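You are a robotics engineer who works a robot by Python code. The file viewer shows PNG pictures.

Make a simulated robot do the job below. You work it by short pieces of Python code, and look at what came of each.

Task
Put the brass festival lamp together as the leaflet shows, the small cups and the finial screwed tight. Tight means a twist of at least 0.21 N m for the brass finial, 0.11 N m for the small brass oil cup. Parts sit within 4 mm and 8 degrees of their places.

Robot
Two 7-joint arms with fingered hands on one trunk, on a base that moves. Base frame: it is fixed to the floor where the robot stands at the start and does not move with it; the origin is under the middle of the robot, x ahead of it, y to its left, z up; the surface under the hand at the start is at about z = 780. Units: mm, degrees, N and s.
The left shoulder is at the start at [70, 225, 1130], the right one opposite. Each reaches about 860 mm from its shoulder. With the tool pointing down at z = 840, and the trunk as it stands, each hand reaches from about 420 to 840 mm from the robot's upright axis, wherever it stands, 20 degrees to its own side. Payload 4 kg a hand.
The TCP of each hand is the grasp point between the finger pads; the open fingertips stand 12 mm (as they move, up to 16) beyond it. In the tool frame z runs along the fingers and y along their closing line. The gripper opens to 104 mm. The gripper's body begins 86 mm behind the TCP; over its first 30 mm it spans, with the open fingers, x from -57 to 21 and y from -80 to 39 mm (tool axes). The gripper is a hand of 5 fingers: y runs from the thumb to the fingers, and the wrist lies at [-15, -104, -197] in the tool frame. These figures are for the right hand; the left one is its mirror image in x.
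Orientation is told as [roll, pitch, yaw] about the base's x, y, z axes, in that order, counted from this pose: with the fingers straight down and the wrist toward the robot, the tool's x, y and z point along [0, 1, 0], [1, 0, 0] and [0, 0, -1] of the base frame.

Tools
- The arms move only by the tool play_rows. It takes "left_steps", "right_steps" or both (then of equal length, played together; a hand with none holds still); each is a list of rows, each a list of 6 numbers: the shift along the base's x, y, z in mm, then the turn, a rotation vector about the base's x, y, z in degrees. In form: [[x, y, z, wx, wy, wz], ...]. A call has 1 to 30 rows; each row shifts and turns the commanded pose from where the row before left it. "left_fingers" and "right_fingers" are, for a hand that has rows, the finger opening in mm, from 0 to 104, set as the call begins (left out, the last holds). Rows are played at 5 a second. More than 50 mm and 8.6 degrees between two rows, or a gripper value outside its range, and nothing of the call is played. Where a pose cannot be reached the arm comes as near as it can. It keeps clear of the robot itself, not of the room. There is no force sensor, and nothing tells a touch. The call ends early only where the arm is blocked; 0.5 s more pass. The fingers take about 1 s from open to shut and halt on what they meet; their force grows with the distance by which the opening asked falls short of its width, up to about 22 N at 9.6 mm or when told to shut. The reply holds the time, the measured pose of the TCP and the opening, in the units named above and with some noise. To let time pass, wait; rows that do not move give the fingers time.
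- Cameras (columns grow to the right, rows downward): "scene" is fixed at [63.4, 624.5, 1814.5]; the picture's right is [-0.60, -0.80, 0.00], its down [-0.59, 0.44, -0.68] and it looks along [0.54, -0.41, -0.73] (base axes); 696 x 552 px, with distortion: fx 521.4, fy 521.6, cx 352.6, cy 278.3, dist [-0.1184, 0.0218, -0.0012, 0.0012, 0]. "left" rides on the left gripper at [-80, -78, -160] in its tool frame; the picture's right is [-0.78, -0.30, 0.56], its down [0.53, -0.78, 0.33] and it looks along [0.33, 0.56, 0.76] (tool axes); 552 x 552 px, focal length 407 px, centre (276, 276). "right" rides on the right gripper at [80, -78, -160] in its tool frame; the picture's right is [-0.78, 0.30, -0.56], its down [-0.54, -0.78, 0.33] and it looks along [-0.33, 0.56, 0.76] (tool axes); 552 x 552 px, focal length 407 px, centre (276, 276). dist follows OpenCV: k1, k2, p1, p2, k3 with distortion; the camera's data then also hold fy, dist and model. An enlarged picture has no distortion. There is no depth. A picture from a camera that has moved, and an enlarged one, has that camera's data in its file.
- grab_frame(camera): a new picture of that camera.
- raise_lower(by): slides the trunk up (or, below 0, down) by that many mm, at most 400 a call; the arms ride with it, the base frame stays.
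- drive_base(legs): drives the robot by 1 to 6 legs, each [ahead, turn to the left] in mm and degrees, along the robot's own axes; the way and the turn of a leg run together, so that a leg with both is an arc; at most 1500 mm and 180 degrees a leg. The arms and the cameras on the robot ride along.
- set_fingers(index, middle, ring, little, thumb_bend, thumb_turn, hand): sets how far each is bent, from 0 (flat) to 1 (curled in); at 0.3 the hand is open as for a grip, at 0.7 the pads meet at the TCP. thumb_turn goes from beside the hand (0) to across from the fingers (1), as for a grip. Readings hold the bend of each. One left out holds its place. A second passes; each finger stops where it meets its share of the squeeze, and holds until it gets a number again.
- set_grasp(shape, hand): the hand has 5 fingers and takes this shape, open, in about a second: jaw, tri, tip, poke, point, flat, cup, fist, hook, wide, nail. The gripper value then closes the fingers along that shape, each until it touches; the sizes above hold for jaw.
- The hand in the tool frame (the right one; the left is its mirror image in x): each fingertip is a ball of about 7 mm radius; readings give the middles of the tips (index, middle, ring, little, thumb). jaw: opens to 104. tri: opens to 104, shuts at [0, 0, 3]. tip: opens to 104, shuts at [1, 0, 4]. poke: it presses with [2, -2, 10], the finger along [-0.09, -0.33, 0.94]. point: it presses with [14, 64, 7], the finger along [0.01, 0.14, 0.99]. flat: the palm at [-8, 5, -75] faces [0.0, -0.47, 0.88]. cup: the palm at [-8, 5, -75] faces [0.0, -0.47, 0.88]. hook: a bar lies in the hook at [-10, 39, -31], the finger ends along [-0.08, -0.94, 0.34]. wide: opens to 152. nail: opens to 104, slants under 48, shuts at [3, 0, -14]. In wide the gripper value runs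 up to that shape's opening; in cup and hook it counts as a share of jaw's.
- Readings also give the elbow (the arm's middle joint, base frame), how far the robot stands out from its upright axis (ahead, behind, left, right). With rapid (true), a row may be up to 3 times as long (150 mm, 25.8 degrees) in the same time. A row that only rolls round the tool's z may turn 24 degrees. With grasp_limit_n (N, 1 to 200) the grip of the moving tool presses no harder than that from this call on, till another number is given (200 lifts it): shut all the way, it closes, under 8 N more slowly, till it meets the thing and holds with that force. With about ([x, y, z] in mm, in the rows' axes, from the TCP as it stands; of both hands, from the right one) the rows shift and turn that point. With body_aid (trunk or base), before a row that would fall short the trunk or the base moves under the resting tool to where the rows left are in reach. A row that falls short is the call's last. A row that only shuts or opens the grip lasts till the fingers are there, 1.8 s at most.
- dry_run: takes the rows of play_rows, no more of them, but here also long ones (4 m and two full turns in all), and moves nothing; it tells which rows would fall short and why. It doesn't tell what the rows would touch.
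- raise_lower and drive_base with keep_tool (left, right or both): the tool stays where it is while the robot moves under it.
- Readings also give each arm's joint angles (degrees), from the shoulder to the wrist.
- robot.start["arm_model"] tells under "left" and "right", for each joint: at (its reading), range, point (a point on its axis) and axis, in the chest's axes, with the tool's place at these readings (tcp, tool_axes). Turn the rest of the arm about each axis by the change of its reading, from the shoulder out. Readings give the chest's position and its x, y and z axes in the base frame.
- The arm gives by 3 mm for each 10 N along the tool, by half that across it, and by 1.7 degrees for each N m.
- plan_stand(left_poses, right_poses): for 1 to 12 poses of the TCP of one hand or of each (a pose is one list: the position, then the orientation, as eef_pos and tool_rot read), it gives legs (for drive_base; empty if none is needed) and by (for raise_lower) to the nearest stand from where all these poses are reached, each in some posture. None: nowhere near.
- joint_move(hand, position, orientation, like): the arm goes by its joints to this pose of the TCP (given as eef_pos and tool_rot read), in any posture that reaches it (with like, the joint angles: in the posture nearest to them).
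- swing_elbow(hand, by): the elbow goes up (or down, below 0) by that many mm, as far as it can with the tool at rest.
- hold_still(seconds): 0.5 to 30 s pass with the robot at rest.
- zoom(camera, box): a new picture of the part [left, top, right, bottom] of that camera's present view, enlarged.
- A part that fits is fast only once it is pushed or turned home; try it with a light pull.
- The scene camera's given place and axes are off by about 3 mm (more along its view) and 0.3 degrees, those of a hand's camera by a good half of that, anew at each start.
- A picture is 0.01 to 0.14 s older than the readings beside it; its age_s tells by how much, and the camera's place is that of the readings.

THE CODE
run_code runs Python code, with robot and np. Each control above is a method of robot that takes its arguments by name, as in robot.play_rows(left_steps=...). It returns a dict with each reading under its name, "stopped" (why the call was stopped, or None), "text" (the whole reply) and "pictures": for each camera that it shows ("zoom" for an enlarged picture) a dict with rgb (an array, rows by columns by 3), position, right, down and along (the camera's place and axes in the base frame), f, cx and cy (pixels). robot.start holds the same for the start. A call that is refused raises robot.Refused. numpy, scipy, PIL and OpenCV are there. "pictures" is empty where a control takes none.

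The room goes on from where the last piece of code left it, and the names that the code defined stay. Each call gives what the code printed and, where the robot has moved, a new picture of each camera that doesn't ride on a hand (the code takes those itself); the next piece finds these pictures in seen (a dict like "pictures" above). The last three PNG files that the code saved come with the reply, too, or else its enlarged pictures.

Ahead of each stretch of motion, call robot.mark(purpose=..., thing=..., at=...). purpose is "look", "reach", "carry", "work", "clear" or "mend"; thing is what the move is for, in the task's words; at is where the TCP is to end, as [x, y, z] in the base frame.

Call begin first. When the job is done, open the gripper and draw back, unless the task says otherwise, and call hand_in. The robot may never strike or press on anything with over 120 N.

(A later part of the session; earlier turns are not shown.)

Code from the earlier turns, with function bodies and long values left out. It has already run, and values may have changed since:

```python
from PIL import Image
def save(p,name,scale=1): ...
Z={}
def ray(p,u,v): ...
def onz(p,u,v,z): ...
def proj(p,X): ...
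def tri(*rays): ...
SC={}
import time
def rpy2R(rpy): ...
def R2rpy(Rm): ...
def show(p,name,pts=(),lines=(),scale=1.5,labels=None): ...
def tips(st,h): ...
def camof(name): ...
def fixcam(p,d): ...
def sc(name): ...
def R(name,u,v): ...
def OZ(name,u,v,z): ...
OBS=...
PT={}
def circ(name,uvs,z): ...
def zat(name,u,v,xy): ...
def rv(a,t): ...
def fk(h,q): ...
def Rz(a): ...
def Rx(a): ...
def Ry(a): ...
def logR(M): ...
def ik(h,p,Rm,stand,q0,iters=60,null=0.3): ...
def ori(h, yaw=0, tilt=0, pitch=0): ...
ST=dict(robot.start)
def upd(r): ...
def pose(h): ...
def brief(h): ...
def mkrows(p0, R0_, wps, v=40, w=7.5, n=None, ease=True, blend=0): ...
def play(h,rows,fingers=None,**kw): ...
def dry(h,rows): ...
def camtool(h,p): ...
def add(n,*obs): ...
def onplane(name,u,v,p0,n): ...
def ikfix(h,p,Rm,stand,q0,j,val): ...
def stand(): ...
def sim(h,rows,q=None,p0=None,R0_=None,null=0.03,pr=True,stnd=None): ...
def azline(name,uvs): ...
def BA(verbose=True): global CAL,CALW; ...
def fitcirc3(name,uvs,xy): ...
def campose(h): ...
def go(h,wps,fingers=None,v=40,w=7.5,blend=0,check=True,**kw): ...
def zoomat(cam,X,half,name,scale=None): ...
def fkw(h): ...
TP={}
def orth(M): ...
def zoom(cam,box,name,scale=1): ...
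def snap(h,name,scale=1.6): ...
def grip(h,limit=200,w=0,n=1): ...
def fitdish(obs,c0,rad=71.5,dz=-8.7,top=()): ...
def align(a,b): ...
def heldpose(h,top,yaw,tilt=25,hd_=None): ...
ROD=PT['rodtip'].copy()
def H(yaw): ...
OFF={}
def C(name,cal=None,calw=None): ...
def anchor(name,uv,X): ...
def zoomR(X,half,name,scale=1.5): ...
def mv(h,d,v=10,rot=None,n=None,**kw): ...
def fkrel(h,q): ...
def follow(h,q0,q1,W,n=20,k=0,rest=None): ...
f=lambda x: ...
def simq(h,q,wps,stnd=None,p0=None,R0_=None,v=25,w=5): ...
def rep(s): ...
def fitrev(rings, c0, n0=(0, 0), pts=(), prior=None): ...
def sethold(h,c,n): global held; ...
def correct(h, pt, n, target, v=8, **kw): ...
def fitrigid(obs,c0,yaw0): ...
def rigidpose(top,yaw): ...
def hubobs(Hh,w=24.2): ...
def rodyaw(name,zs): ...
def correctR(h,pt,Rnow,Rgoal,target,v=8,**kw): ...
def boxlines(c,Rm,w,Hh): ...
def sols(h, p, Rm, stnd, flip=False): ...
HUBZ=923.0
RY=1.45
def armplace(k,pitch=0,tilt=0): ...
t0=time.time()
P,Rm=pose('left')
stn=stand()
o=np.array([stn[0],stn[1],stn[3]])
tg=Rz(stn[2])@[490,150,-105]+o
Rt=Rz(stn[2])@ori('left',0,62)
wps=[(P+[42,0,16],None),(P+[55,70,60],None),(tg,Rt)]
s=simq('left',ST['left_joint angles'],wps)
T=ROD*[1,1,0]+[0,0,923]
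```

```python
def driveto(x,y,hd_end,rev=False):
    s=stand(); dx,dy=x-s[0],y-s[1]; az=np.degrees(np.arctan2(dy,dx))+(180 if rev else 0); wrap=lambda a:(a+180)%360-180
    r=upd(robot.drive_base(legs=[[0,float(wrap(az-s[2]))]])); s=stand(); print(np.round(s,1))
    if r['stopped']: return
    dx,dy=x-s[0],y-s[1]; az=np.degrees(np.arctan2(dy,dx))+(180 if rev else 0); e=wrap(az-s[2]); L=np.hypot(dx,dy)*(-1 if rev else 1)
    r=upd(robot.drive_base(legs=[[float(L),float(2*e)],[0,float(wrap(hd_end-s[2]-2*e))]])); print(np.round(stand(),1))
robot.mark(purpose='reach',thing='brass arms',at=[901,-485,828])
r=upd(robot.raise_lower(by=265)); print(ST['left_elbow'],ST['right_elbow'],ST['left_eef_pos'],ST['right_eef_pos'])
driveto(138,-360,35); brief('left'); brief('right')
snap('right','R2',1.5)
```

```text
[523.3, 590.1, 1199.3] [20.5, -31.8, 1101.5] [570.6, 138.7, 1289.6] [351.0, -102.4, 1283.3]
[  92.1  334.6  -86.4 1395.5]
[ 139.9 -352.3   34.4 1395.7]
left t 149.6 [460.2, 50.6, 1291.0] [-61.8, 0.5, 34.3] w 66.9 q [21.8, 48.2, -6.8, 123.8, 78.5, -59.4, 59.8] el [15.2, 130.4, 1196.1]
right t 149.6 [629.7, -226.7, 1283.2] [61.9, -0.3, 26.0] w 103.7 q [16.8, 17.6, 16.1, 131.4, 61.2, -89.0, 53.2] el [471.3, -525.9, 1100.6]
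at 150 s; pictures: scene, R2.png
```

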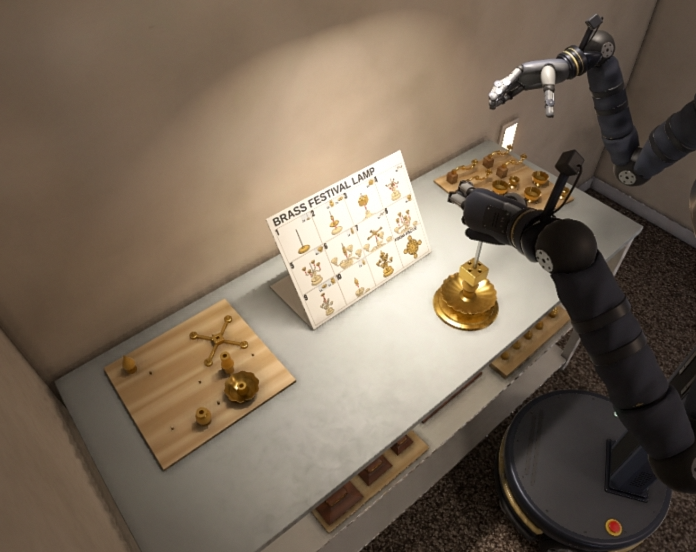

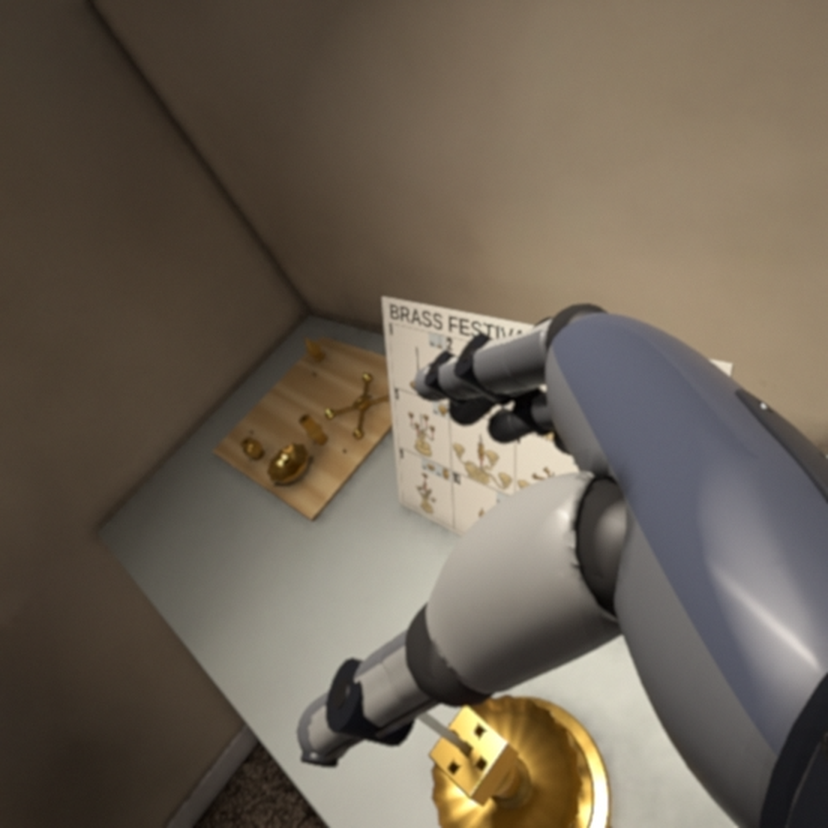

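```python
def swingsim(h,q,dz,stnd):
    q=np.array(q,float); z0=fk(h,q)[2][3][2]; p0,R0_,_,_=fk(h,q)
    for _ in range(400):
        pp,RR,P,A=fk(h,q); rem=z0+dz-P[3][2]
        if abs(rem)<1: break
        J=np.r_[np.cross(A,pp-P).T/300,A.T]; nv=np.linalg.svd(J)[2][-1]; g=(np.cross(A[:3],P[3]-P[:3])[:,2])@nv[:3]
        if abs(g)<5: break
        q=q+np.degrees(nv*np.clip(rem/g,-.04,.04)+np.linalg.pinv(J)@np.r_[(p0-pp)/300,logR(R0_@RR.T)])
    return q
BALLS={'A1':PT['A1ball'],'A2':PT['A2ball'],'A3':PT['A1ball']+PT['A3cube']-PT['A1cube'],'A4':PT['A2ball']+PT['A3cube']-PT['A1cube']}; print(BALLS)
def armpath(B,k,pitch,zc=975):
    Pp,Rp=armplace(k,pitch); O=lambda a:ori('right',a,0,pitch); up=Pp*[1,1,0]+[0,0,zc]
    w=[(B+[0,0,45],O(-3.5))]
    if k==0: w+=[([720,-330,960],O(0)),(up+[10,-25,0],Rp)]
    if k==1: w+=[([770,-330,960],O(45)),(up+[25,-40,0],O(85))]
    if k==2: w+=[([780,-370,960],O(50)),([690,-220,990],O(100)),([660,-70,990],O(150)),(up+[10,25,10],O(175))]
    if k==3: w+=[([790,-400,960],O(60)),([670,-340,975],O(130)),([560,-300,980],O(200)),([490,-190,985],O(255)),(up+[-20,-10,0],O(268))]
    return w+[(up,Rp),(Pp,Rp)]
for zc in (1230,1270):
  stn=stand()[:3]+(zc,)
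  for k,nm,pitch in [(3,'A2',-18),(2,'A4',-10),(1,'A1',0),(0,'A3',0)]:
    B=BALLS[nm]; s=simq('right',ST['right_joint angles'],[(B+[-40,20,120],ori('right',-3.5,0,pitch)),(B,None)],stnd=stn); print(zc,k,nm,rep(s))
    for dz in (0,80,140,200):
        q0=swingsim('right',s['q'],dz,stn); print('     ',dz,q0.round(),rep(simq('right',q0,armpath(B,k,pitch),stnd=stn)))
```

```text
{'A1': array([ 963.49, -487.82,  829.11]), 'A2': array([ 898.82, -483.83,  829.12]), 'A3': array([ 952.87, -646.24,  829.16]), 'A4': array([ 888.21, -642.25,  829.18])}
1230 3 A2 q [ 31.  43.  -8.  64.  33. -79.  26.] margins [ 83.  41. 129.  13. 103.  14. 119.] err 0 minJ6 79 el_end [ 568. -602. 1032.] ymax -537 zmin 943
      0 [ 31.  43.  -8.  64.  33. -79.  26.] q [  61.   10.  -69.   95.   68. -123. -159.] margins [ 95.  32.  78.  23.  77. -18.  13.] err 0 minJ6 79 el_end [ 586. -368. 1076.] ymax -358 zmin 1038
      80 [ 46.  59. -52.  64.  59. -65.  41.] q [  69.   12.  -79.   95.   78. -115. -156.] margins [98. 35. 68. 23. 68. -5. 16.] err 0 minJ6 65 el_end [ 607. -369. 1116.] ymax -363 zmin 1112
      140 [ 70.  63. -94.  64.  77. -53.  46.] q [  83.   13.  -95.   95.   90. -101. -155.] margins [84. 36. 52. 23. 60. 11. 17.] err 0 minJ6 53 el_end [ 623. -362. 1186.] ymax -362 zmin 1182
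      200 [  95.   57. -139.   64.   99.  -38.   47.] q [  98.    9. -114.   95.  105.  -84. -157.] margins [54. 32.  7. 23. 49. 27. 15.] err 0 minJ6 38 el_end [ 614. -343. 1268.] ymax -343 zmin 1245
1230 2 A4 q [  9.  49.  17.  69.  37. -70.  11.] margins [ 68.  41. 115.  13. 100.  15. 119.] err 0 minJ6 70 el_end [ 510. -679. 1024.] ymax -539 zmin 940
      0 [  9.  49.  17.  69.  37. -70.  11.] q [  60.    3.  -50.   64.   72. -110.  -95.] margins [73. 23. 97. 41. 89.  1. 77.] err 0 minJ6 70 el_end [ 565. -334. 1074.] ymax -312 zmin 1028
      80 [  7.  67. -10.  69.  58. -55.  26.] q [  63.    5.  -58.   64.   80. -105.  -94.] margins [68. 25. 89. 41. 82.  6. 78.] err 0 minJ6 55 el_end [ 580. -341. 1091.] ymax -320 zmin 1073
      140 [ 27.  78. -48.  69.  72. -43.  34.] q [  67.    7.  -66.   64.   87. -100.  -93.] margins [93. 28. 81. 41. 74. 11. 79.] err 0 minJ6 43 el_end [ 592. -346. 1110.] ymax -326 zmin 1110
      200 [  95.   78. -136.   69.   88.  -29.   38.] q [  88.    9. -104.   64.  122.  -79.  -99.] margins [58. 30. 11. 41. 38. 33. 73.] err 0 minJ6 29 el_end [ 615. -342. 1214.] ymax -331 zmin 1214
1230 1 A1 q [ 30.  40.  -5.  61.  21. -60.  27.] margins [ 83.  41. 129.  13. 103.  21. 119.] err 0 minJ6 60 el_end [ 562. -591. 1020.] ymax -536 zmin 942
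      0 [ 30.  40.  -5.  61.  21. -60.  27.] q [ 38.  24. -34. 100.  53. -81. -15.] margins [ 85.  47. 113.  33. 109.  28. 145.] err 0 minJ6 60 el_end [ 560. -486.  999.] ymax -477 zmin 999
      80 [ 44.  57. -50.  61.  43. -49.  48.] q [ 55.  37. -61. 100.  67. -63.  -4.] margins [108.  60.  86.  33.  94.  47. 124.] err 0 minJ6 49 el_end [ 619. -523. 1082.] ymax -521 zmin 1082
      140 [ 67.  61. -93.  61.  56. -39.  61.] q [ 78.  42. -92. 100.  78. -45.   3.] margins [ 87.  65.  54.  33.  83.  66. 111.] err 0 minJ6 39 el_end [ 650. -524. 1176.] ymax -524 zmin 1170
      200 [  91.   55. -139.   61.   70.  -26.   74.] q [ 106.   32. -132.  100.   95.  -19.    6.] margins [49. 55.  4. 33. 64. 81. 98.] err 0 minJ6 19 el_end [ 647. -476. 1298.] ymax -476 zmin 1234
1230 0 A3 q [ 19.  47.  14.  57.  33. -56.   6.] margins [ 73.  41. 117.  13. 101.  20. 119.] err 0 minJ6 56 el_end [ 537. -652. 1028.] ymax -538 zmin 940
      0 [ 19.  47.  14.  57.  33. -56.   6.] q [  26.    8.  -43.  119.  -14. -121.   64.] margins [ 73.  30. 104.  17. 130. -14. 108.] err 0 minJ6 56 el_end [ 475. -439.  942.] ymax -416 zmin 942
      80 [ 23.  67. -28.  57.  58. -41.  25.] q [  42.   21.  -60.  119.   11. -122.   89.] margins [ 81.  43.  87.  17. 105. -14.  83.] err 0 minJ6 41 el_end [ 563. -460. 1004.] ymax -444 zmin 1004
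      140 [ 54.  74. -83.  57.  75. -29.  35.] q [  66.   28.  -85.  119.   35. -113.  114.] margins [101.  51.  62.  17.  89.  -2.  58.] err 0 minJ6 29 el_end [ 629. -457. 1108.] ymax -454 zmin 1108
      200 [  96.   66. -153.   57.  105.  -12.   35.] q [ 111.   13. -133.  119.   64.  -76.  145.] margins [ 34.  36. -29.  17.  59.  38.  27.] err 0 minJ6 12 el_end [ 612. -373. 1335.] ymax -373 zmin 1244
1270 3 A2 q [ 30.  40.  -8.  58.  30. -73.  24.] margins [ 83.  41. 129.  13. 103.  17. 119.] err 0 minJ6 73 el_end [ 564. -590. 1061.] ymax -537 zmin 981
      0 [ 30.  40.  -8.  58.  30. -73.  24.] q [  58.   11.  -72.   92.   65. -119. -161.] margins [ 92.  33.  75.  24.  83. -14.  11.] err 0 minJ6 73 el_end [ 581. -375. 1102.] ymax -368 zmin 1066
      80 [ 46.  56. -56.  58.  60. -59.  40.] q [  68.   13.  -84.   92.   75. -109. -158.] margins [99. 36. 63. 24. 72.  1. 14.] err 0 minJ6 59 el_end [ 604. -372. 1148.] ymax -369 zmin 1146
      140 [  69.   59. -100.   58.   81.  -46.   46.] q [  82.   12. -102.   92.   90.  -94. -156.] margins [84. 35. 45. 24. 63. 17. 16.] err 0 minJ6 46 el_end [ 619. -357. 1222.] ymax -357 zmin 1213
      200 [  92.   50. -149.   58.  113.  -29.   43.] q [  97.    6. -120.   92.  105.  -78. -158.] margins [52. 29. -6. 24. 49. 34. 14.] err 0 minJ6 29 el_end [ 607. -329. 1299.] ymax -329 zmin 1279
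1270 2 A4 q [ 10.  46.  16.  63.  35. -64.   9.] margins [ 66.  41. 115.  13. 100.  17. 119.] err 0 minJ6 64 el_end [ 509. -666. 1052.] ymax -539 zmin 979
      0 [ 10.  46.  16.  63.  35. -64.   9.] q [  57.    2.  -51.   61.   69. -106.  -99.] margins [72. 23. 96. 42. 93.  4. 73.] err 0 minJ6 64 el_end [ 556. -336. 1099.] ymax -316 zmin 1052
      80 [ 10.  65. -17.  63.  58. -49.  26.] q [  61.    5.  -60.   61.   79. -101.  -97.] margins [72. 26. 87. 42. 83. 10. 75.] err 0 minJ6 49 el_end [ 574. -343. 1119.] ymax -324 zmin 1104
      140 [ 35.  75. -62.  63.  74. -37.  34.] q [ 67.   8. -73.  61.  91. -94. -96.] margins [97. 29. 74. 42. 71. 18. 76.] err 0 minJ6 37 el_end [ 592. -348. 1148.] ymax -331 zmin 1148
      200 [  88.   72. -140.   63.   97.  -21.   36.] q [  85.    8. -107.   61.  122.  -76. -102.] margins [58. 29.  6. 42. 38. 36. 70.] err 0 minJ6 21 el_end [ 610. -335. 1236.] ymax -326 zmin 1236
1270 1 A1 q [ 30.  37.  -4.  55.  19. -54.  26.] margins [ 82.  41. 129.  13. 103.  23. 119.] err 0 minJ6 54 el_end [ 559. -577. 1051.] ymax -536 zmin 980
      0 [ 30.  37.  -4.  55.  19. -54.  26.] q [ 34.  23. -34.  97.  51. -77. -19.] margins [ 81.  46. 113.  35. 111.  32. 146.] err 0 minJ6 54 el_end [ 546. -492. 1025.] ymax -486 zmin 1025
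      80 [ 44.  54. -56.  55.  43. -43.  50.] q [ 55.  38. -67.  97.  66. -56.  -5.] margins [109.  61.  80.  35.  95.  54. 122.] err 0 minJ6 43 el_end [ 618. -526. 1120.] ymax -526 zmin 1120
      140 [  67.   57. -102.   55.   58.  -32.   64.] q [  81.   40. -103.   97.   78.  -35.    5.] margins [ 84.  63.  44.  35.  83.  74. 108.] err 0 minJ6 32 el_end [ 652. -512. 1224.] ymax -512 zmin 1203
      200 [  90.   45. -158.   55.   78.  -14.   83.] q [ 112.   18. -152.   97.   42.    2.   70.] margins [ 43.  39. -17.  35.  86.  95.  82.] err 0 minJ6 2 el_end [ 626. -407. 1371.] ymax -405 zmin 1272
1270 0 A3 q [ 21.  45.  13.  50.  32. -50.   3.] margins [ 71.  41. 117.  13. 101.  21. 119.] err 0 minJ6 50 el_end [ 539. -637. 1061.] ymax -538 zmin 979
      0 [ 21.  45.  13.  50.  32. -50.   3.] q [  18.    6.  -39.  116.  -21. -113.   61.] margins [ 71.  27. 108.  19. 131.  -6. 111.] err 0 minJ6 50 el_end [ 433. -450.  962.] ymax -429 zmin 962
      80 [ 28.  64. -40.  50.  62. -34.  25.] q [  40.   23.  -64.  116.    9. -116.   92.] margins [ 87.  45.  83.  19. 102.  -8.  80.] err 0 minJ6 34 el_end [ 557. -474. 1037.] ymax -462 zmin 1037
      140 [  61.   69. -101.   50.   85.  -20.   34.] q [  71.   28.  -98.  116.   37. -104.  122.] margins [94. 51. 45. 19. 79.  7. 50.] err 0 minJ6 20 el_end [ 636. -450. 1171.] ymax -449 zmin 1171
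      200 [  88.   59. -161.   50.  160.   -5.   -7.] q [ 132.  -50. -177.  116.  237.   10.   21.] margins [ 27. -27. -53.  19. -73.  88. 151.] err 0 minJ6 0 el_end [ 323. -194. 1398.] ymax -194 zmin 1269
at 150 s; pictures: none, as the robot has not moved
```

```python
def both(lw,rw,lf=None,rf=None,v=40,blend=1):
    pl,Rl=pose('left'); pr,Rr=pose('right'); n=max(len(mkrows(pl,Rl,lw,v=v)),len(mkrows(pr,Rr,rw,v=v)))
    a=dict(left_steps=mkrows(pl,Rl,lw,v=v,n=n,blend=blend),right_steps=mkrows(pr,Rr,rw,v=v,n=n,blend=blend))
    d=robot.dry_run(**a)['text'].split('\n')[0]
    if 'every row' not in d: print('NOT MOVED',d); return
    if lf is not None: a['left_fingers']=lf
    if rf is not None: a['right_fingers']=rf
    r=upd(robot.play_rows(**a)); brief('left'); brief('right'); return r
B=BALLS['A1']
robot.mark(purpose='reach',thing='brass arm 1',at=list(B))
r=upd(robot.raise_lower(by=-145)); r=upd(robot.set_grasp(shape='tri',hand='right'))
stn=stand(); lt=Rz(stn[2])@[430,290,0]+[stn[0],stn[1],905]; lw=[(lt,Rz(stn[2])@ori('left',-15,62))]
rw=[([800,-380,1020],ori('right',10,20,-5)),(B+[-10,0,70],ori('right',-3.5,0,-15))]
print(rep(simq('left',ST['left_joint angles'],lw))); s=simq('right',ST['right_joint angles'],rw); print(rep(s))
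if s['mg'].min()>11: both(lw,rw,rf=32)
print(ST['right_fingertips'])
p=zoomat('right',B,85,'Rh',1.8)
p=zoomat('left',ROD-[0,0,110],135,'Lo',1.6)
```

```text
q [ -5.  42.   6.  89. 110. -71. -12.] margins [ 61.  65. 140.  20.  54.  44. 112.] err 0 minJ6 56 el_end [ -57.   59. 1008.] ymax 126 zmin 1008
q [ 45.  41.  -9.  51.  28. -78.  19.] margins [ 83.  41. 129.  13. 103.  20. 119.] err 0 minJ6 78 el_end [ 601. -568. 1087.] ymax -535 zmin 962
left t 156.7 [329.9, 130.5, 907.0] [-62.1, 0.0, 19.2] w 66.9 q [-4.6, 41.9, 6.8, 88.6, 109.3, -71.7, -11.2] el [-54.6, 56.5, 1005.0]
right t 156.7 [955.1, -488.8, 900.0] [0.2, 15.2, -3.3] w 30.9 q [45.1, 41.4, -8.7, 50.6, 28.5, -77.8, 18.3] el [606.4, -567.8, 1085.0]
[[9.0, 23.2, 3.7], [-9.4, 22.9, 3.9], [-25.1, -7.3, -54.7], [-36.2, -7.2, -61.2], [-0.1, -24.2, 3.5]]
at 157 s; pictures: scene, Rh.png, Lo.png
```

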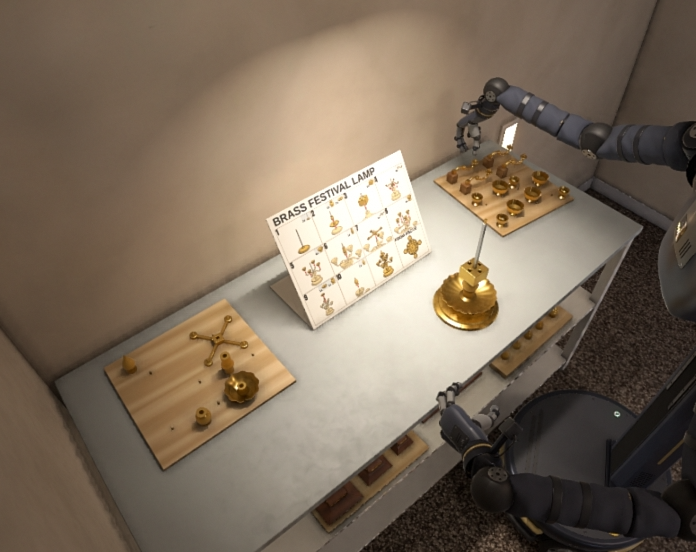

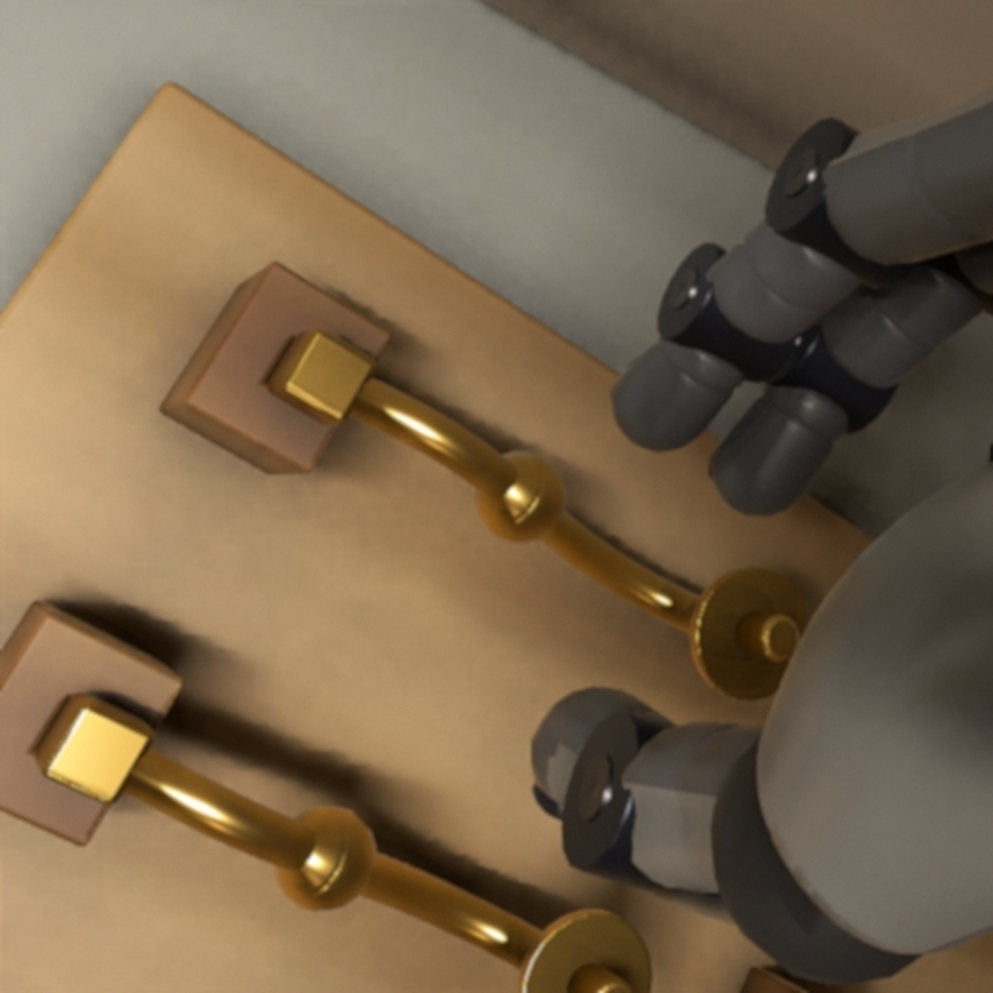

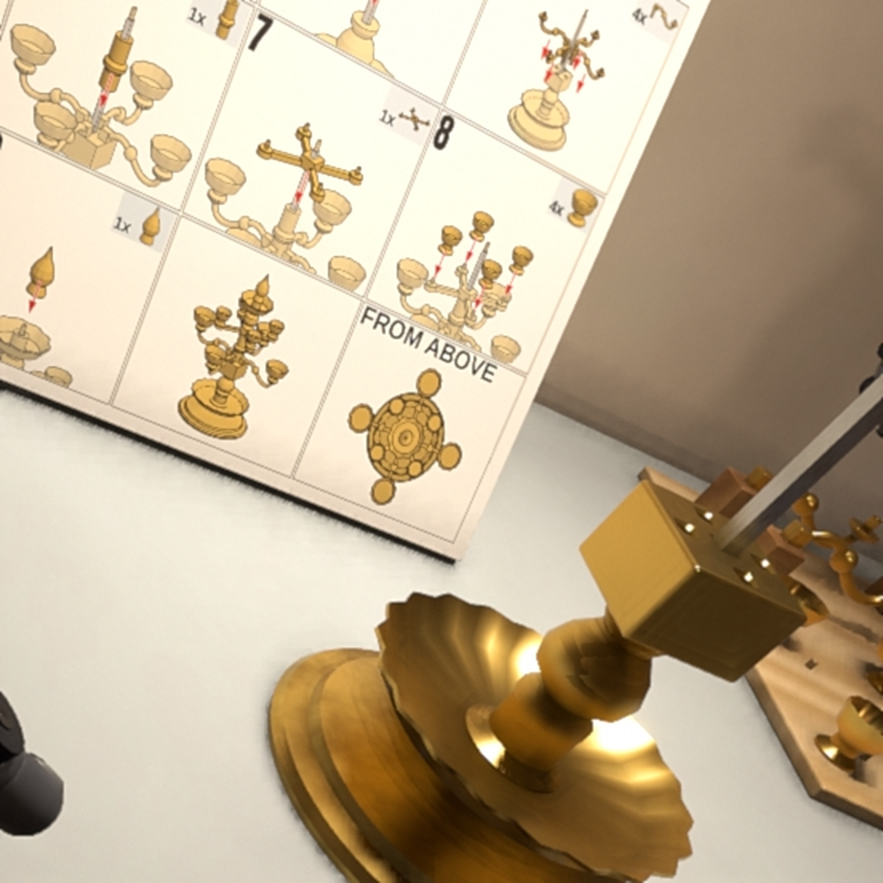

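```python
OBS['dish']=[o for o in OBS['dish'] if o[0]!='Lh']; OBS['cornR2']=[('Ra',470,45)]
def keep(a,b):
    Z[b]=Z[a];SC[b]=SC[a]
    if a in TP: TP[b]=TP[a]
keep('Rh','Rh1')
for n_,uv in [('A1cube',(328,375)),('A1ball',(521,496)),('A1peg',(779,638)),('A2cube',(97,753)),('A2ball',(326,858)),('cornR2',(170,82))]:
    print(n_,OZ('Rh1',*uv,PT[n_][2])-PT[n_]); add(n_,('Rh1',*uv))
BA(['A1cube','A1ball','A1peg','A2cube','A2ball','A2peg','A3cube','cornR2','rodtip','pegR1'])
for n_,uv in [('A1cube',(328,375)),('A1ball',(521,496)),('A1peg',(779,638)),('A2cube',(97,753)),('A2ball',(326,858))]: print(n_,OZ('Rh1',*uv,PT[n_][2]))
print([OZ('Rh1',*uv,PT['A1cube'][2]) for uv in [(316,330),(374,361),(342,420),(284,388)]])
print('block top',zat('arms',204,393,PT['A1cube']),[OZ('Rh1',*uv,822.5) for uv in [(276,262),(391,328),(309,470),(186,404)]])
print(proj(C('Rh1'),tips(ST,'right')[[0,1,4]])*1.8)
```

```text
A1cube [ 1.38 -1.11  0.  ]
A1ball [ 2.12 -0.8   0.  ]
A1peg [ 1.28 -0.52  0.  ]
A2cube [ 1.54 -0.99  0.  ]
A2ball [ 2.14 -1.15  0.  ]
cornR2 [ 2.37 -1.69  0.  ]
{'scene': array([ 0.16, -0.14, -0.02, -0.2 , -0.37,  0.05]), 'left': array([-1.16, -0.04,  1.63,  0.06, -0.14,  0.  ]), 'right': array([-0.19,  0.81, -1.15, -0.02,  0.03, -0.08])} {'scene': array([0., 0., 0., 0., 0., 0.]), 'left': array([ 0.07, -0.3 , -1.1 ,  0.13, -0.08,  0.01]), 'right': array([-0.06,  0.37,  1.06, -0.08, -0.07,  0.08])} cost 38.79070921164922
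A1peg [ 962.26 -540.58  840.32] [0.27, 0.34, 0.09]
A2peg [ 897.41 -536.08  840.34] [0.5, 0.75]
A1ball [ 965.25 -490.13  827.64] [0.41, 0.41, 0.21]
A2ball [ 900.3  -486.2   827.66] [0.34, 0.49, 0.04]
A1cube [ 967.42 -449.64  833.61] [0.22, 0.39, 0.08]
A2cube [ 902.67 -445.71  833.67] [0.12, 0.07, 0.03]
A3cube [ 956.81 -608.43  833.66] [0.04, 0.07]
pegR1 [ 816.94 -447.65  795.68] [0.41, 0.44]
cornR2 [1009.71 -406.18  788.59] [0.24, 0.11]
rodtip [ 575.47 -115.19 1074.04] [0.12, 0.06]
A1cube [ 967.39 -449.7   833.61]
A1ball [ 965.41 -489.99  827.64]
A1peg [ 962.18 -540.52  840.32]
A2cube [ 902.64 -445.71  833.67]
A2ball [ 900.34 -486.21  827.66]
[array([ 972.91, -444.62,  833.61]), array([ 972.92, -455.25,  833.61]), array([ 962.02, -455.07,  833.61]), array([ 962.31, -444.51,  833.61])]
block top [ 969.63 -447.77  814.81] [array([ 981.97, -435.19,  822.5 ]), array([ 981.51, -457.43,  822.5 ]), array([ 953.84, -456.22,  822.5 ]), array([ 954.5 , -433.69,  822.5 ])]
[[661.29 391.19]
 [762.2  460.38]
 [598.06 746.4 ]]
at 157 s; pictures: none, as the robot has not moved
```

```python
ROD=PT['rodtip'].copy(); OFF.clear()
BALLS={'A1':PT['A1ball'],'A2':PT['A2ball'],'A3':PT['A1ball']+PT['A3cube']-PT['A1cube'],'A4':PT['A2ball']+PT['A3cube']-PT['A1cube']}
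PLAN=[(0,'A1',-15),(1,'A3',-3),(2,'A4',-10),(3,'A2',-18)]
for dz in (90,120,150):
    q=swingsim('right',ST['right_joint angles'],dz,stand()); print('dz',dz,q.round())
    back=[]
    for k,nm,pitch in PLAN:
        B=BALLS[nm]; s=simq('right',q,back+[(B+[0,0,60],ori('right',-3.2,0,pitch)),(B,None)]); s2=simq('right',s['q'],armpath(B,k,pitch)); q=s2['q']
        back=armpath(B,k,pitch)[1:-1][::-1]; print('  ',k,s['q'].round(),s['mg'].min().round(),round(s['j6']),'|',rep(s2))
```

```text
dz 90 [ 66.  58. -73.  51.  71. -61.  34.]
   0 [ 62.  48. -73.  32.  74. -52.  25.] 30.0 52 | q [  67.   33.  -82.  113.   49. -101.  109.] margins [99. 56. 65. 25. 90. 10. 63.] err 0 minJ6 52 el_end [ 633. -480. 1138.] ymax -478 zmin 1138
   1 [ 52.  69. -79.  47.  84. -30.  23.] 10.0 30 | q [ 68.  39. -81.  97.  73. -53.   0.] margins [ 98.  62.  66.  35.  80.  57. 137.] err 0 minJ6 30 el_end [ 639. -517. 1154.] ymax -517 zmin 1154
   2 [ 52.  78. -84.  64.  80. -35.  33.] 35.0 35 | q [ 74.  10. -81.  63. 100. -90. -95.] margins [91. 30. 63. 42. 62. 22. 77.] err 0 minJ6 35 el_end [ 604. -349. 1160.] ymax -333 zmin 1160
   3 [ 60.  61. -80.  60.  72. -54.  43.] 22.0 54 | q [  76.   13.  -91.   94.   84. -104. -156.] margins [90. 36. 56. 24. 65.  7. 16.] err 0 minJ6 54 el_end [ 616. -367. 1172.] ymax -366 zmin 1172
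dz 120 [ 78.  58. -96.  51.  83. -54.  36.]
   0 [ 68.  48. -94.  32.  89. -47.  26.] 30.0 47 | q [  82.   32. -100.  113.   58.  -90.  118.] margins [83. 55. 46. 25. 75. 22. 54.] err 0 minJ6 47 el_end [ 649. -468. 1207.] ymax -468 zmin 1178
   1 [  66.   69. -105.   47.   96.  -25.   23.] 22.0 25 | q [  84.   39. -102.   97.   80.  -41.    4.] margins [ 82.  62.  41.  35.  68.  69. 134.] err 0 minJ6 25 el_end [ 652. -506. 1216.] ymax -506 zmin 1205
   2 [  73.   77. -112.   64.   86.  -30.   34.] 35.0 30 | q [ 81.  10. -95.  63. 112. -83. -98.] margins [80. 31. 35. 42. 49. 29. 74.] err 0 minJ6 30 el_end [ 612. -346. 1196.] ymax -333 zmin 1196
   3 [  76.   60. -108.   60.   84.  -45.   45.] 29.0 45 | q [  87.   12. -104.   94.   94.  -93. -155.] margins [79. 35. 39. 24. 59. 18. 17.] err 0 minJ6 45 el_end [ 621. -356. 1226.] ymax -356 zmin 1211
dz 150 [  89.   56. -121.   51.   97.  -47.   36.]
   0 [  75.   47. -116.   32.  107.  -42.   25.] 26.0 42 | q [ 100.   26. -121.  113.   68.  -74.  126.] margins [60. 49. 17. 25. 57. 38. 46.] err 0 minJ6 42 el_end [ 645. -436. 1293.] ymax -436 zmin 1200
   1 [  79.   66. -129.   47.  112.  -19.   19.] 11.0 19 | q [ 101.   33. -127.   97.   92.  -24.    6.] margins [ 56.  56.   7.  35.  52.  79. 129.] err 0 minJ6 19 el_end [ 650. -473. 1293.] ymax -473 zmin 1227
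   2 [  96.   73. -146.   64.   99.  -22.   34.] 1.0 22 | q [  88.    8. -109.   63.  125.  -76. -101.] margins [50. 30. -1. 42. 35. 36. 71.] err 0 minJ6 22 el_end [ 611. -337. 1233.] ymax -327 zmin 1233
   3 [  92.   54. -142.   60.  105.  -34.   44.] 1.0 34 | q [  97.    8. -117.   94.  104.  -82. -157.] margins [54. 31.  3. 24. 50. 30. 15.] err 0 minJ6 34 el_end [ 611. -338. 1282.] ymax -338 zmin 1258
at 157 s; pictures: none, as the robot has not moved
```

```python
B=BALLS['A1']; Rg=ori('right',-3.2,0,-15); G=B-Rg@[0,0,3.7]
robot.mark(purpose='reach',thing='brass arm 1',at=list(G))
r=upd(robot.swing_elbow(hand='right',by=120)); brief('right')
pl,Rl=pose('left'); cl=C('Lo'); A=align(ray(dict(cl,f=406.7,cx=276,cy=276),385,215)[1],(lambda v:v/np.linalg.norm(v))(ROD-[0,0,105]-cl['position'])); print(np.degrees(logR(A)))
lw=[(pl+[-10,5,25],A@Rl)]; print(rep(simq('left',ST['left_joint angles'],lw)))
both(lw,[(G+[0,0,38],Rg),(G+[0,0,14],Rg)],v=20,blend=0)
P,_=pose('right'); print('off',G+[0,0,14]-P)
p=zoomat('right',B,45,'Rh',1.5); show(C('Rh'),'Rh',list(tips(ST,'right')[[0,1,4]])+[B],scale=1.5)
p=zoomat('scene',B,65,'s1',1.3); show(C('s1'),'s1',list(tips(ST,'right')[[0,1,4]])+[B],scale=1.3)
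```

```text
right t 159.2 [954.8, -488.2, 900.5] [0.3, 15.2, -3.3] w 30.9 q [76.2, 57.8, -94.1, 50.2, 81.8, -54.6, 35.4] el [629.3, -614.7, 1206.6]
[-11.62 -10.45  -9.31]
q [  5.  39.   5.  73. 122. -89. -20.] margins [ 62.  62. 140.  56.  42.  26. 152.] err 0 minJ6 72 el_end [ -14.   68. 1000.] ymax 68 zmin 1000
left t 160.5 [321.4, 135.0, 931.0] [-75.7, -7.4, 11.0] w 66.9 q [4.5, 38.4, 5.4, 72.8, 121.1, -88.6, -20.3] el [-15.1, 67.1, 999.6]
right t 160.5 [965.7, -489.5, 844.3] [0.0, 14.8, -3.3] w 30.9 q [68.9, 50.3, -91.3, 36.3, 85.2, -48.7, 28.6] el [632.1, -579.9, 1170.7]
off [ 0.51 -0.69  0.91]
at 160 s; pictures: scene, Rh.png, s1.png
```

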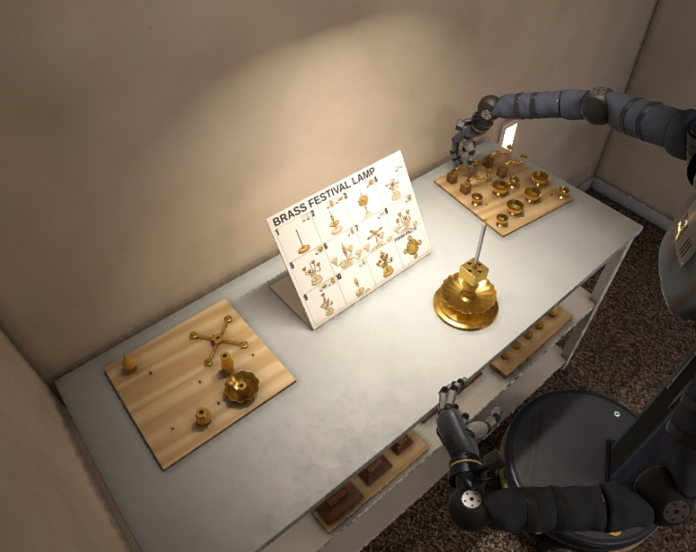

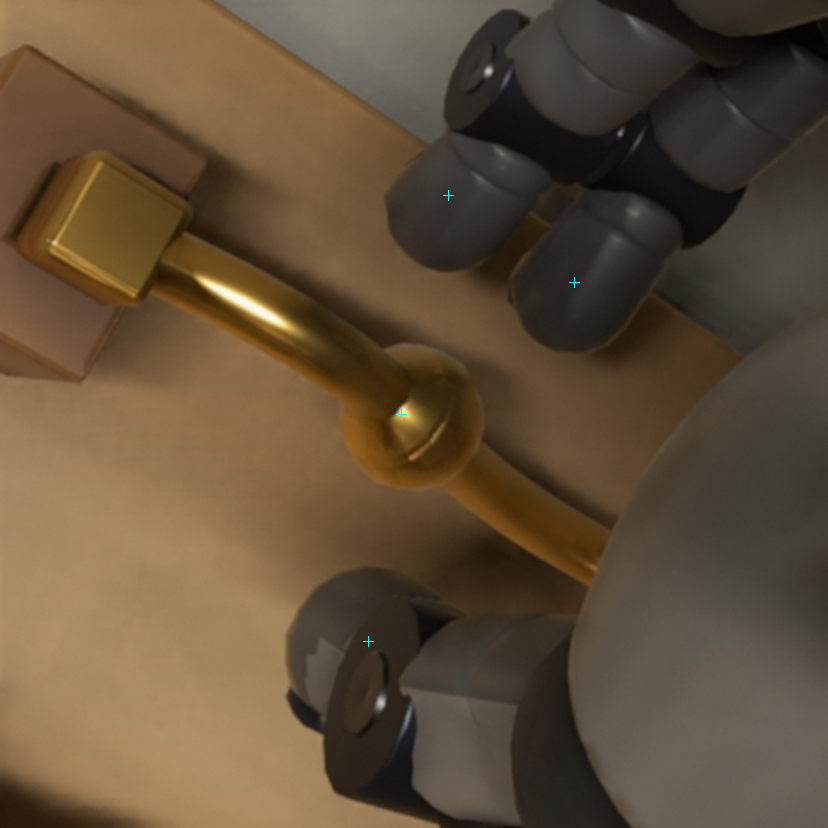

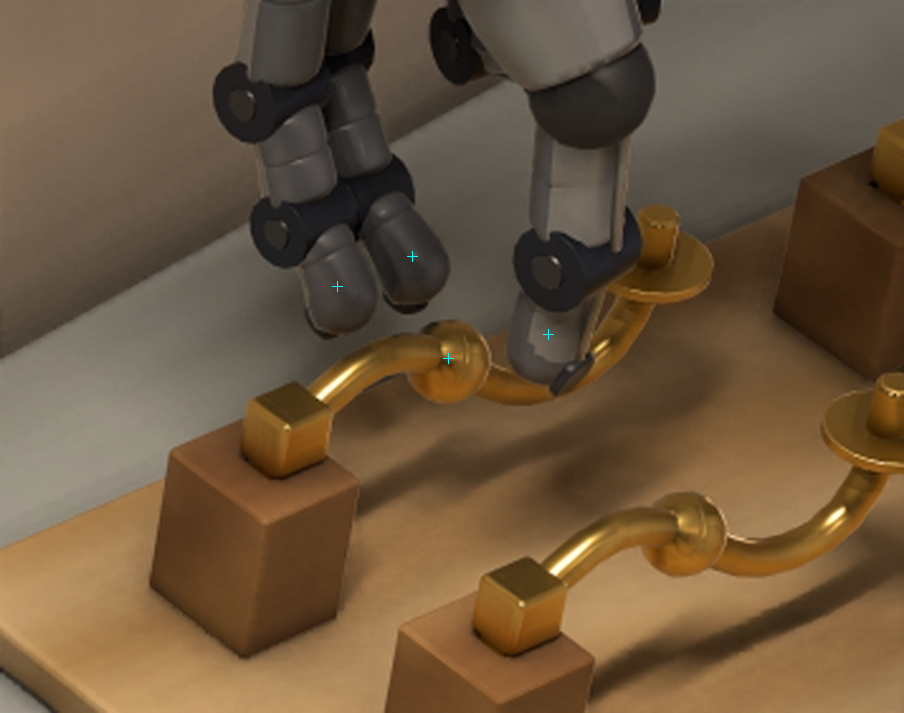

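```python
Bn=OZ('Rh',413,417,B[2]); G=Bn-Rg@[0,0,3.7]; print(Bn-B)
go('right',[(G,Rg)],v=6)
P,_=pose('right'); print('off',G-P)
if np.linalg.norm(G-P)<2.2:
    grip('right',200,n=2)
    p=zoomat('right',B,60,'Rh2',1.2)
    robot.mark(purpose='carry',thing='brass arm 1',at=list(armplace(0)[0]))
    mv('right',[0,0,36],v=8); print(ST['right_fingertips'])
    P,_=pose('right')
    p=zoomat('right',P,65,'Rh',1.6)
    p=zoomat('scene',P,65,'s1',1.5)
```

```text
[ 0.4  -1.41  0.  ]
right t 161.8 [964.6, -490.9, 831.1] [-0.3, 15.1, -3.4] w 30.9 q [67.2, 47.6, -90.1, 31.3, 86.5, -48.0, 25.4] el [638.1, -564.1, 1161.6]
off [ 2.   -0.7   0.11]
right t 163.7 [964.3, -490.6, 831.5] [-0.4, 15.0, -3.3] w 6.7 q [67.3, 47.7, -90.2, 31.5, 86.4, -48.0, 25.6] el [638.1, -564.1, 1161.6]
[[9.0, 9.8, 4.0], [-9.8, 10.2, 4.2], [-25.1, -7.2, -61.4], [-36.0, -7.5, -66.3], [-0.3, -12.4, 3.2]] [0.68, 0.68, 0.99, 1.0, 0.67, 1.0]
right t 165.4 [966.3, -491.0, 867.0] [-0.4, 15.1, -3.4] w 2.9 q [71.1, 52.4, -90.4, 39.6, 83.0, -51.8, 29.7] el [631.8, -588.1, 1183.9]
[[8.7, 7.1, 3.6], [-10.7, 2.0, 1.5], [-25.2, -4.4, -65.2], [-37.0, -6.6, -69.9], [0.3, 1.0, -0.4]]
at 165 s; pictures: scene, Rh2.png, Rh.png, s1.png
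```

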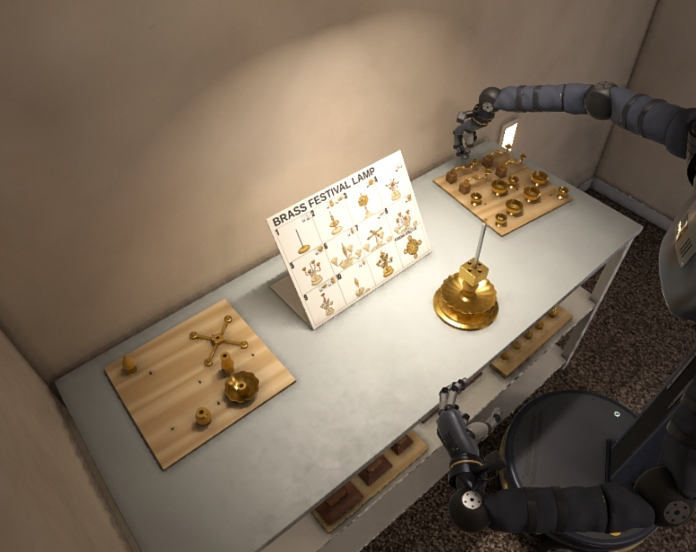

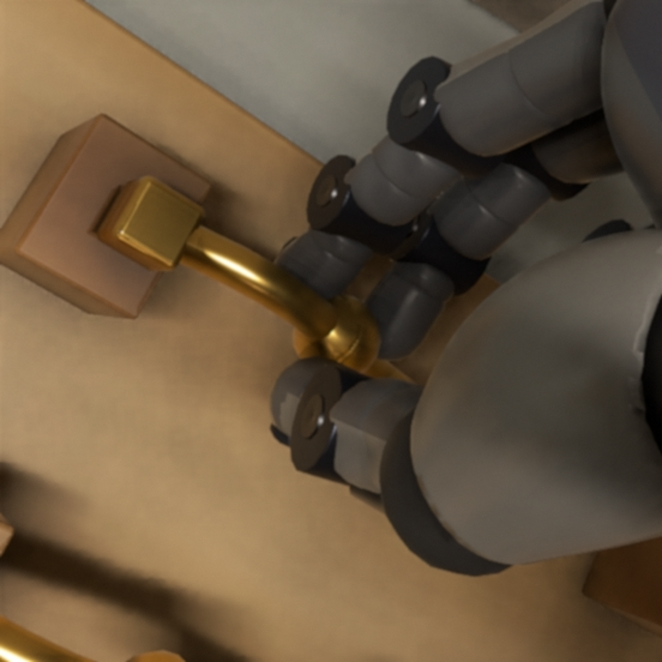

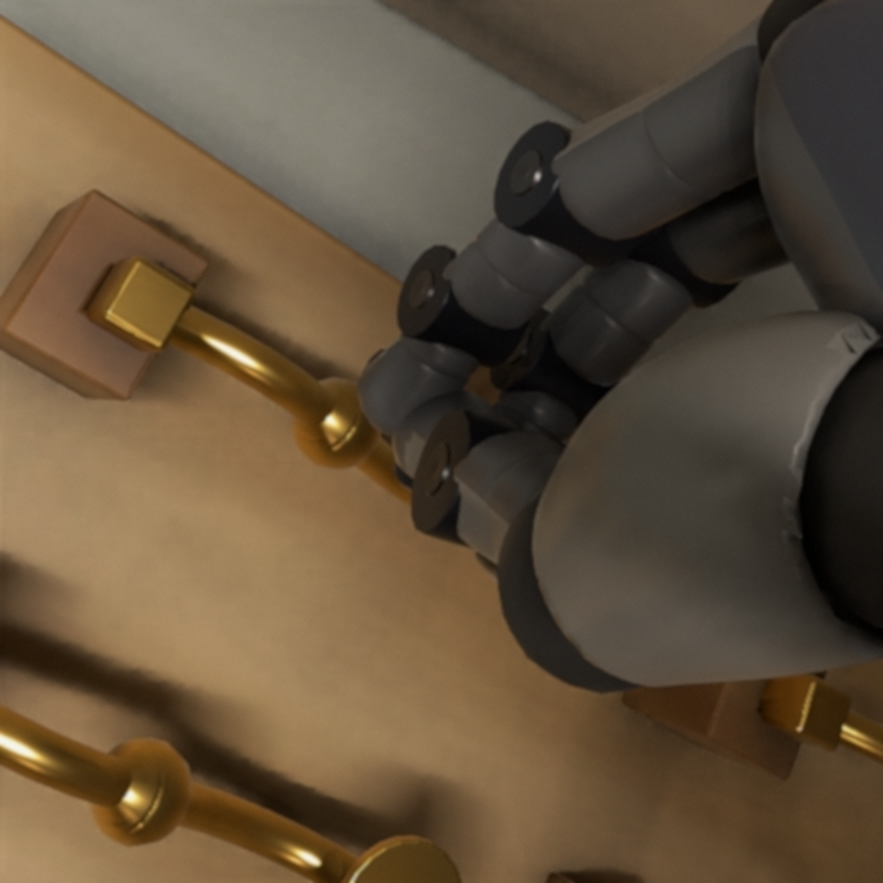

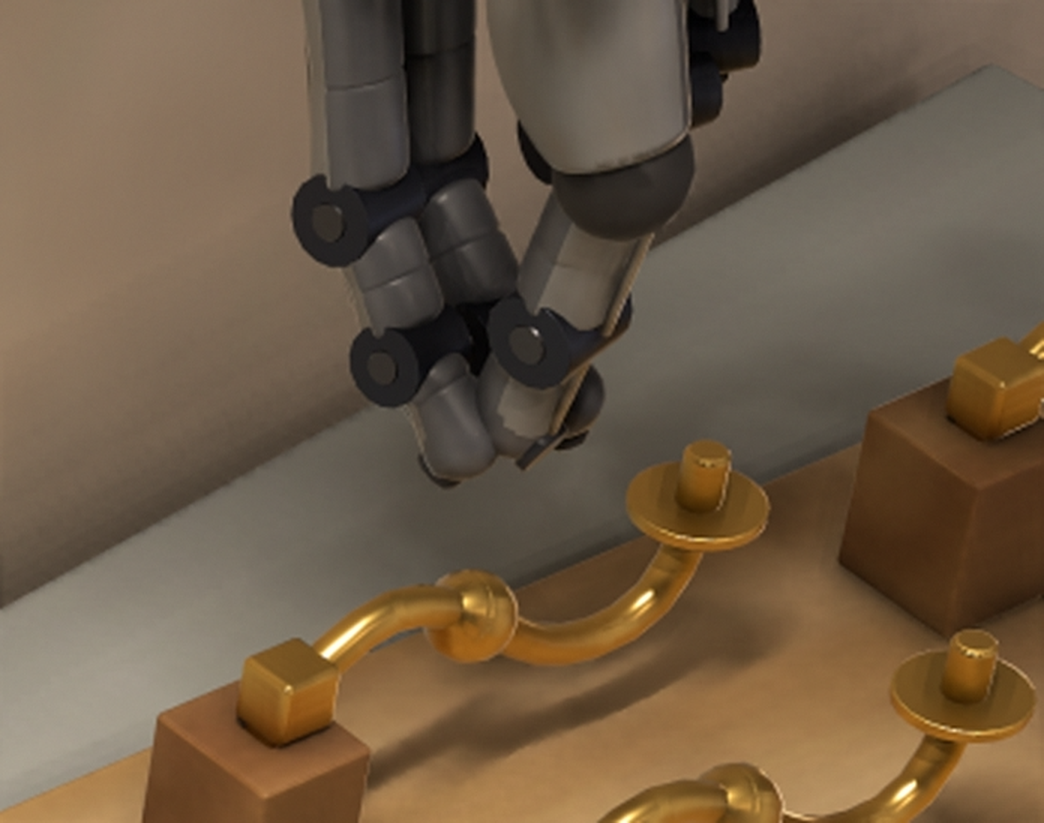

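```python
print('cube now',OZ('Rh',147,303,PT['A1cube'][2])-PT['A1cube'],'peg',OZ('s1',705,450,PT['A1peg'][2])-PT['A1peg'])
CUBES={'A1':PT['A1cube'],'A2':PT['A2cube'],'A3':PT['A3cube'],'A4':PT['A2cube']+PT['A3cube']-PT['A1cube']}
def armplace(k,pitch=0,tilt=20):
    a=RY+90*k; d=Rz(a-90)@[1,0,0]; return np.r_[ROD[:2],HUBZ+11]+19.5*d,ori('right',a,tilt,pitch)
def armpath(B,k,pitch,tilt=20,zc=972):
    Pp,Rp=armplace(k,pitch,tilt); O=lambda a:ori('right',a,tilt,pitch); up=Pp*[1,1,0]+[0,0,zc]
    w=[(B+[0,0,45],O(-3.2))]
    if k==0: w+=[([720,-300,950],O(0)),(up+[8,-30,0],Rp)]
    if k==1: w+=[([740,-320,955],O(40)),(up+[35,-35,0],O(85))]
    if k==2: w+=[([760,-350,955],O(45)),([660,-220,980],O(100)),([630,-90,980],O(150)),(up+[10,30,5],O(176))]
    if k==3: w+=[([780,-400,955],O(60)),([660,-330,975],O(130)),([545,-280,980],O(200)),([500,-180,980],O(255)),(up+[-30,-8,0],O(268))]
    return w+[(up,Rp),(Pp,Rp)]
for dz in (0,25,50):
    q=swingsim('right',ST['right_joint angles'],dz,stand()); print('dz',dz,q.round()); back=[]
    for k,nm,pitch,tilt in [(0,'A1',0,20),(1,'A3',0,20),(2,'A4',0,20),(3,'A2',-5,18)]:
        B=CUBES[nm]; s=simq('right',q,back+[(B+[0,0,50],ori('right',-3.2,tilt,pitch)),(B,None)]); s2=simq('right',s['q'],armpath(B,k,pitch,tilt)); q=s2['q']
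        back=armpath(B,k,pitch,tilt)[1:-1][::-1]; print('  ',k,s['q'].round(),s['mg'].min().round(),round(s['j6']),'|',rep(s2))
```

```text
cube now [2.37 1.16 0.  ] peg [3.17 0.97 0.  ]
dz 0 [ 71.  52. -90.  40.  83. -52.  30.]
   0 [ 60.  60. -89.  55.  79. -21.  49.] 38.0 21 | q [ 64.  33. -90. 122.  23. -94. 127.] margins [103.  56.  57.  14.  85.  17.  45.] err 0 minJ6 21 el_end [ 628. -488. 1125.] ymax -486 zmin 1125
   1 [ 49.  70. -81.  45. 131. -22.  -8.] 14.0 20 | q [ 72.  40. -88.  92. 102. -46. -11.] margins [ 95.  63.  54.  36.  33.  66. 138.] err 0 minJ6 21 el_end [ 643. -520. 1171.] ymax -520 zmin 1171
   2 [ 56.  82. -98.  69. 117.  -8.  14.] 36.0 8 | q [  78.   -1.  -94.   38.  117. -106. -100.] margins [89. 15. 45. 21. 40.  5. 72.] err 0 minJ6 8 el_end [ 576. -297. 1181.] ymax -265 zmin 1181
   3 [  67.   67. -100.   73.   64.  -25.   71.] 5.0 25 | q [  83.    2. -104.   82.   85. -111. -149.] margins [84. 25. 43. 42. 42. -0. 23.] err 0 minJ6 25 el_end [ 589. -308. 1209.] ymax -308 zmin 1204
dz 25 [  80.   51. -114.   40.  100.  -46.   30.]
   0 [  74.   58. -116.   55.   92.  -13.   51.] 30.0 13 | q [  81.   31. -109.  122.   31.  -87.  141.] margins [82. 54. 25. 14. 72. 26. 31.] err 0 minJ6 13 el_end [ 647. -461. 1201.] ymax -461 zmin 1201
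   1 [  60.   70. -101.   45.  149.  -19.  -17.] 14.0 16 | q [  85.   39. -108.   92.  117.  -35.  -16.] margins [ 71.  62.  24.  36.  15.  77. 136.] err 0 minJ6 17 el_end [ 652. -506. 1225.] ymax -506 zmin 1202
   2 [  73.   81. -119.   69.  135.   -6.   -0.] 16.0 6 | q [  84.   -2. -112.   38.  134. -100. -103.] margins [58. 15.  3. 21. 22.  8. 69.] err 0 minJ6 6 el_end [ 575. -289. 1209.] ymax -261 zmin 1209
   3 [  93.   60. -143.   73.   64.  -12.   91.] -3.0 12 | q [  93.   -2. -118.   82.   98.  -99. -149.] margins [60. 21. -6. 42. 29. 13. 23.] err 0 minJ6 12 el_end [ 579. -289. 1264.] ymax -289 zmin 1263
dz 50 [  89.   47. -141.   40.  123.  -39.   25.]
   0 [  84.   54. -138.   55.  116.   -6.   40.] -3.0 5 | q [ 132.  -40. -173.  122.  202.   29.   59.] margins [ 30. -17. -52.  14. -38.  75. 108.] err 0 minJ6 5 el_end [ 366. -208. 1406.] ymax -208 zmin 1242
   1 [  87.   48. -192.   45.   86.   33.  107.] -58.0 23 | q [ 117.    2. -172.   92.   65.   37.   73.] margins [ 39.  25. -51.  36.  67.  76.  65.] err 0 minJ6 21 el_end [ 580. -336. 1384.] ymax -336 zmin 1248
   2 [ 105.   59. -186.   69.   94.   22.   75.] -51.0 18 | q [  96.  -19. -178.   38.   18.   95.   55.] margins [ 39.   4. -50.  21.  70.  11.  94.] err 0 minJ6 20 el_end [ 518. -231. 1265.] ymax -231 zmin 1247
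   3 [ 103.   40. -181.   73.  118.   11.   67.] -43.0 7 | q [  94.   -2. -118.   82.   98.  -99. -149.] margins [ 55.  21. -36.  42.  29.  13.  23.] err 0 minJ6 2 el_end [ 578. -289. 1265.] ymax -289 zmin 1265
at 165 s; pictures: none, as the robot has not moved
```

```python
p=zoom('scene',[438,148,512,205],'arms2',1.5)
a=Z['arms']['rgb'].astype(float); b=p['rgb'].astype(float)
im=np.dstack([a.mean(2),b.mean(2),b.mean(2)]); Image.fromarray(np.clip(im*1.5,0,255).astype(np.uint8)).resize((1044,823)).save('arms2.png')
```

```text
at 165 s; pictures: arms2.png
```

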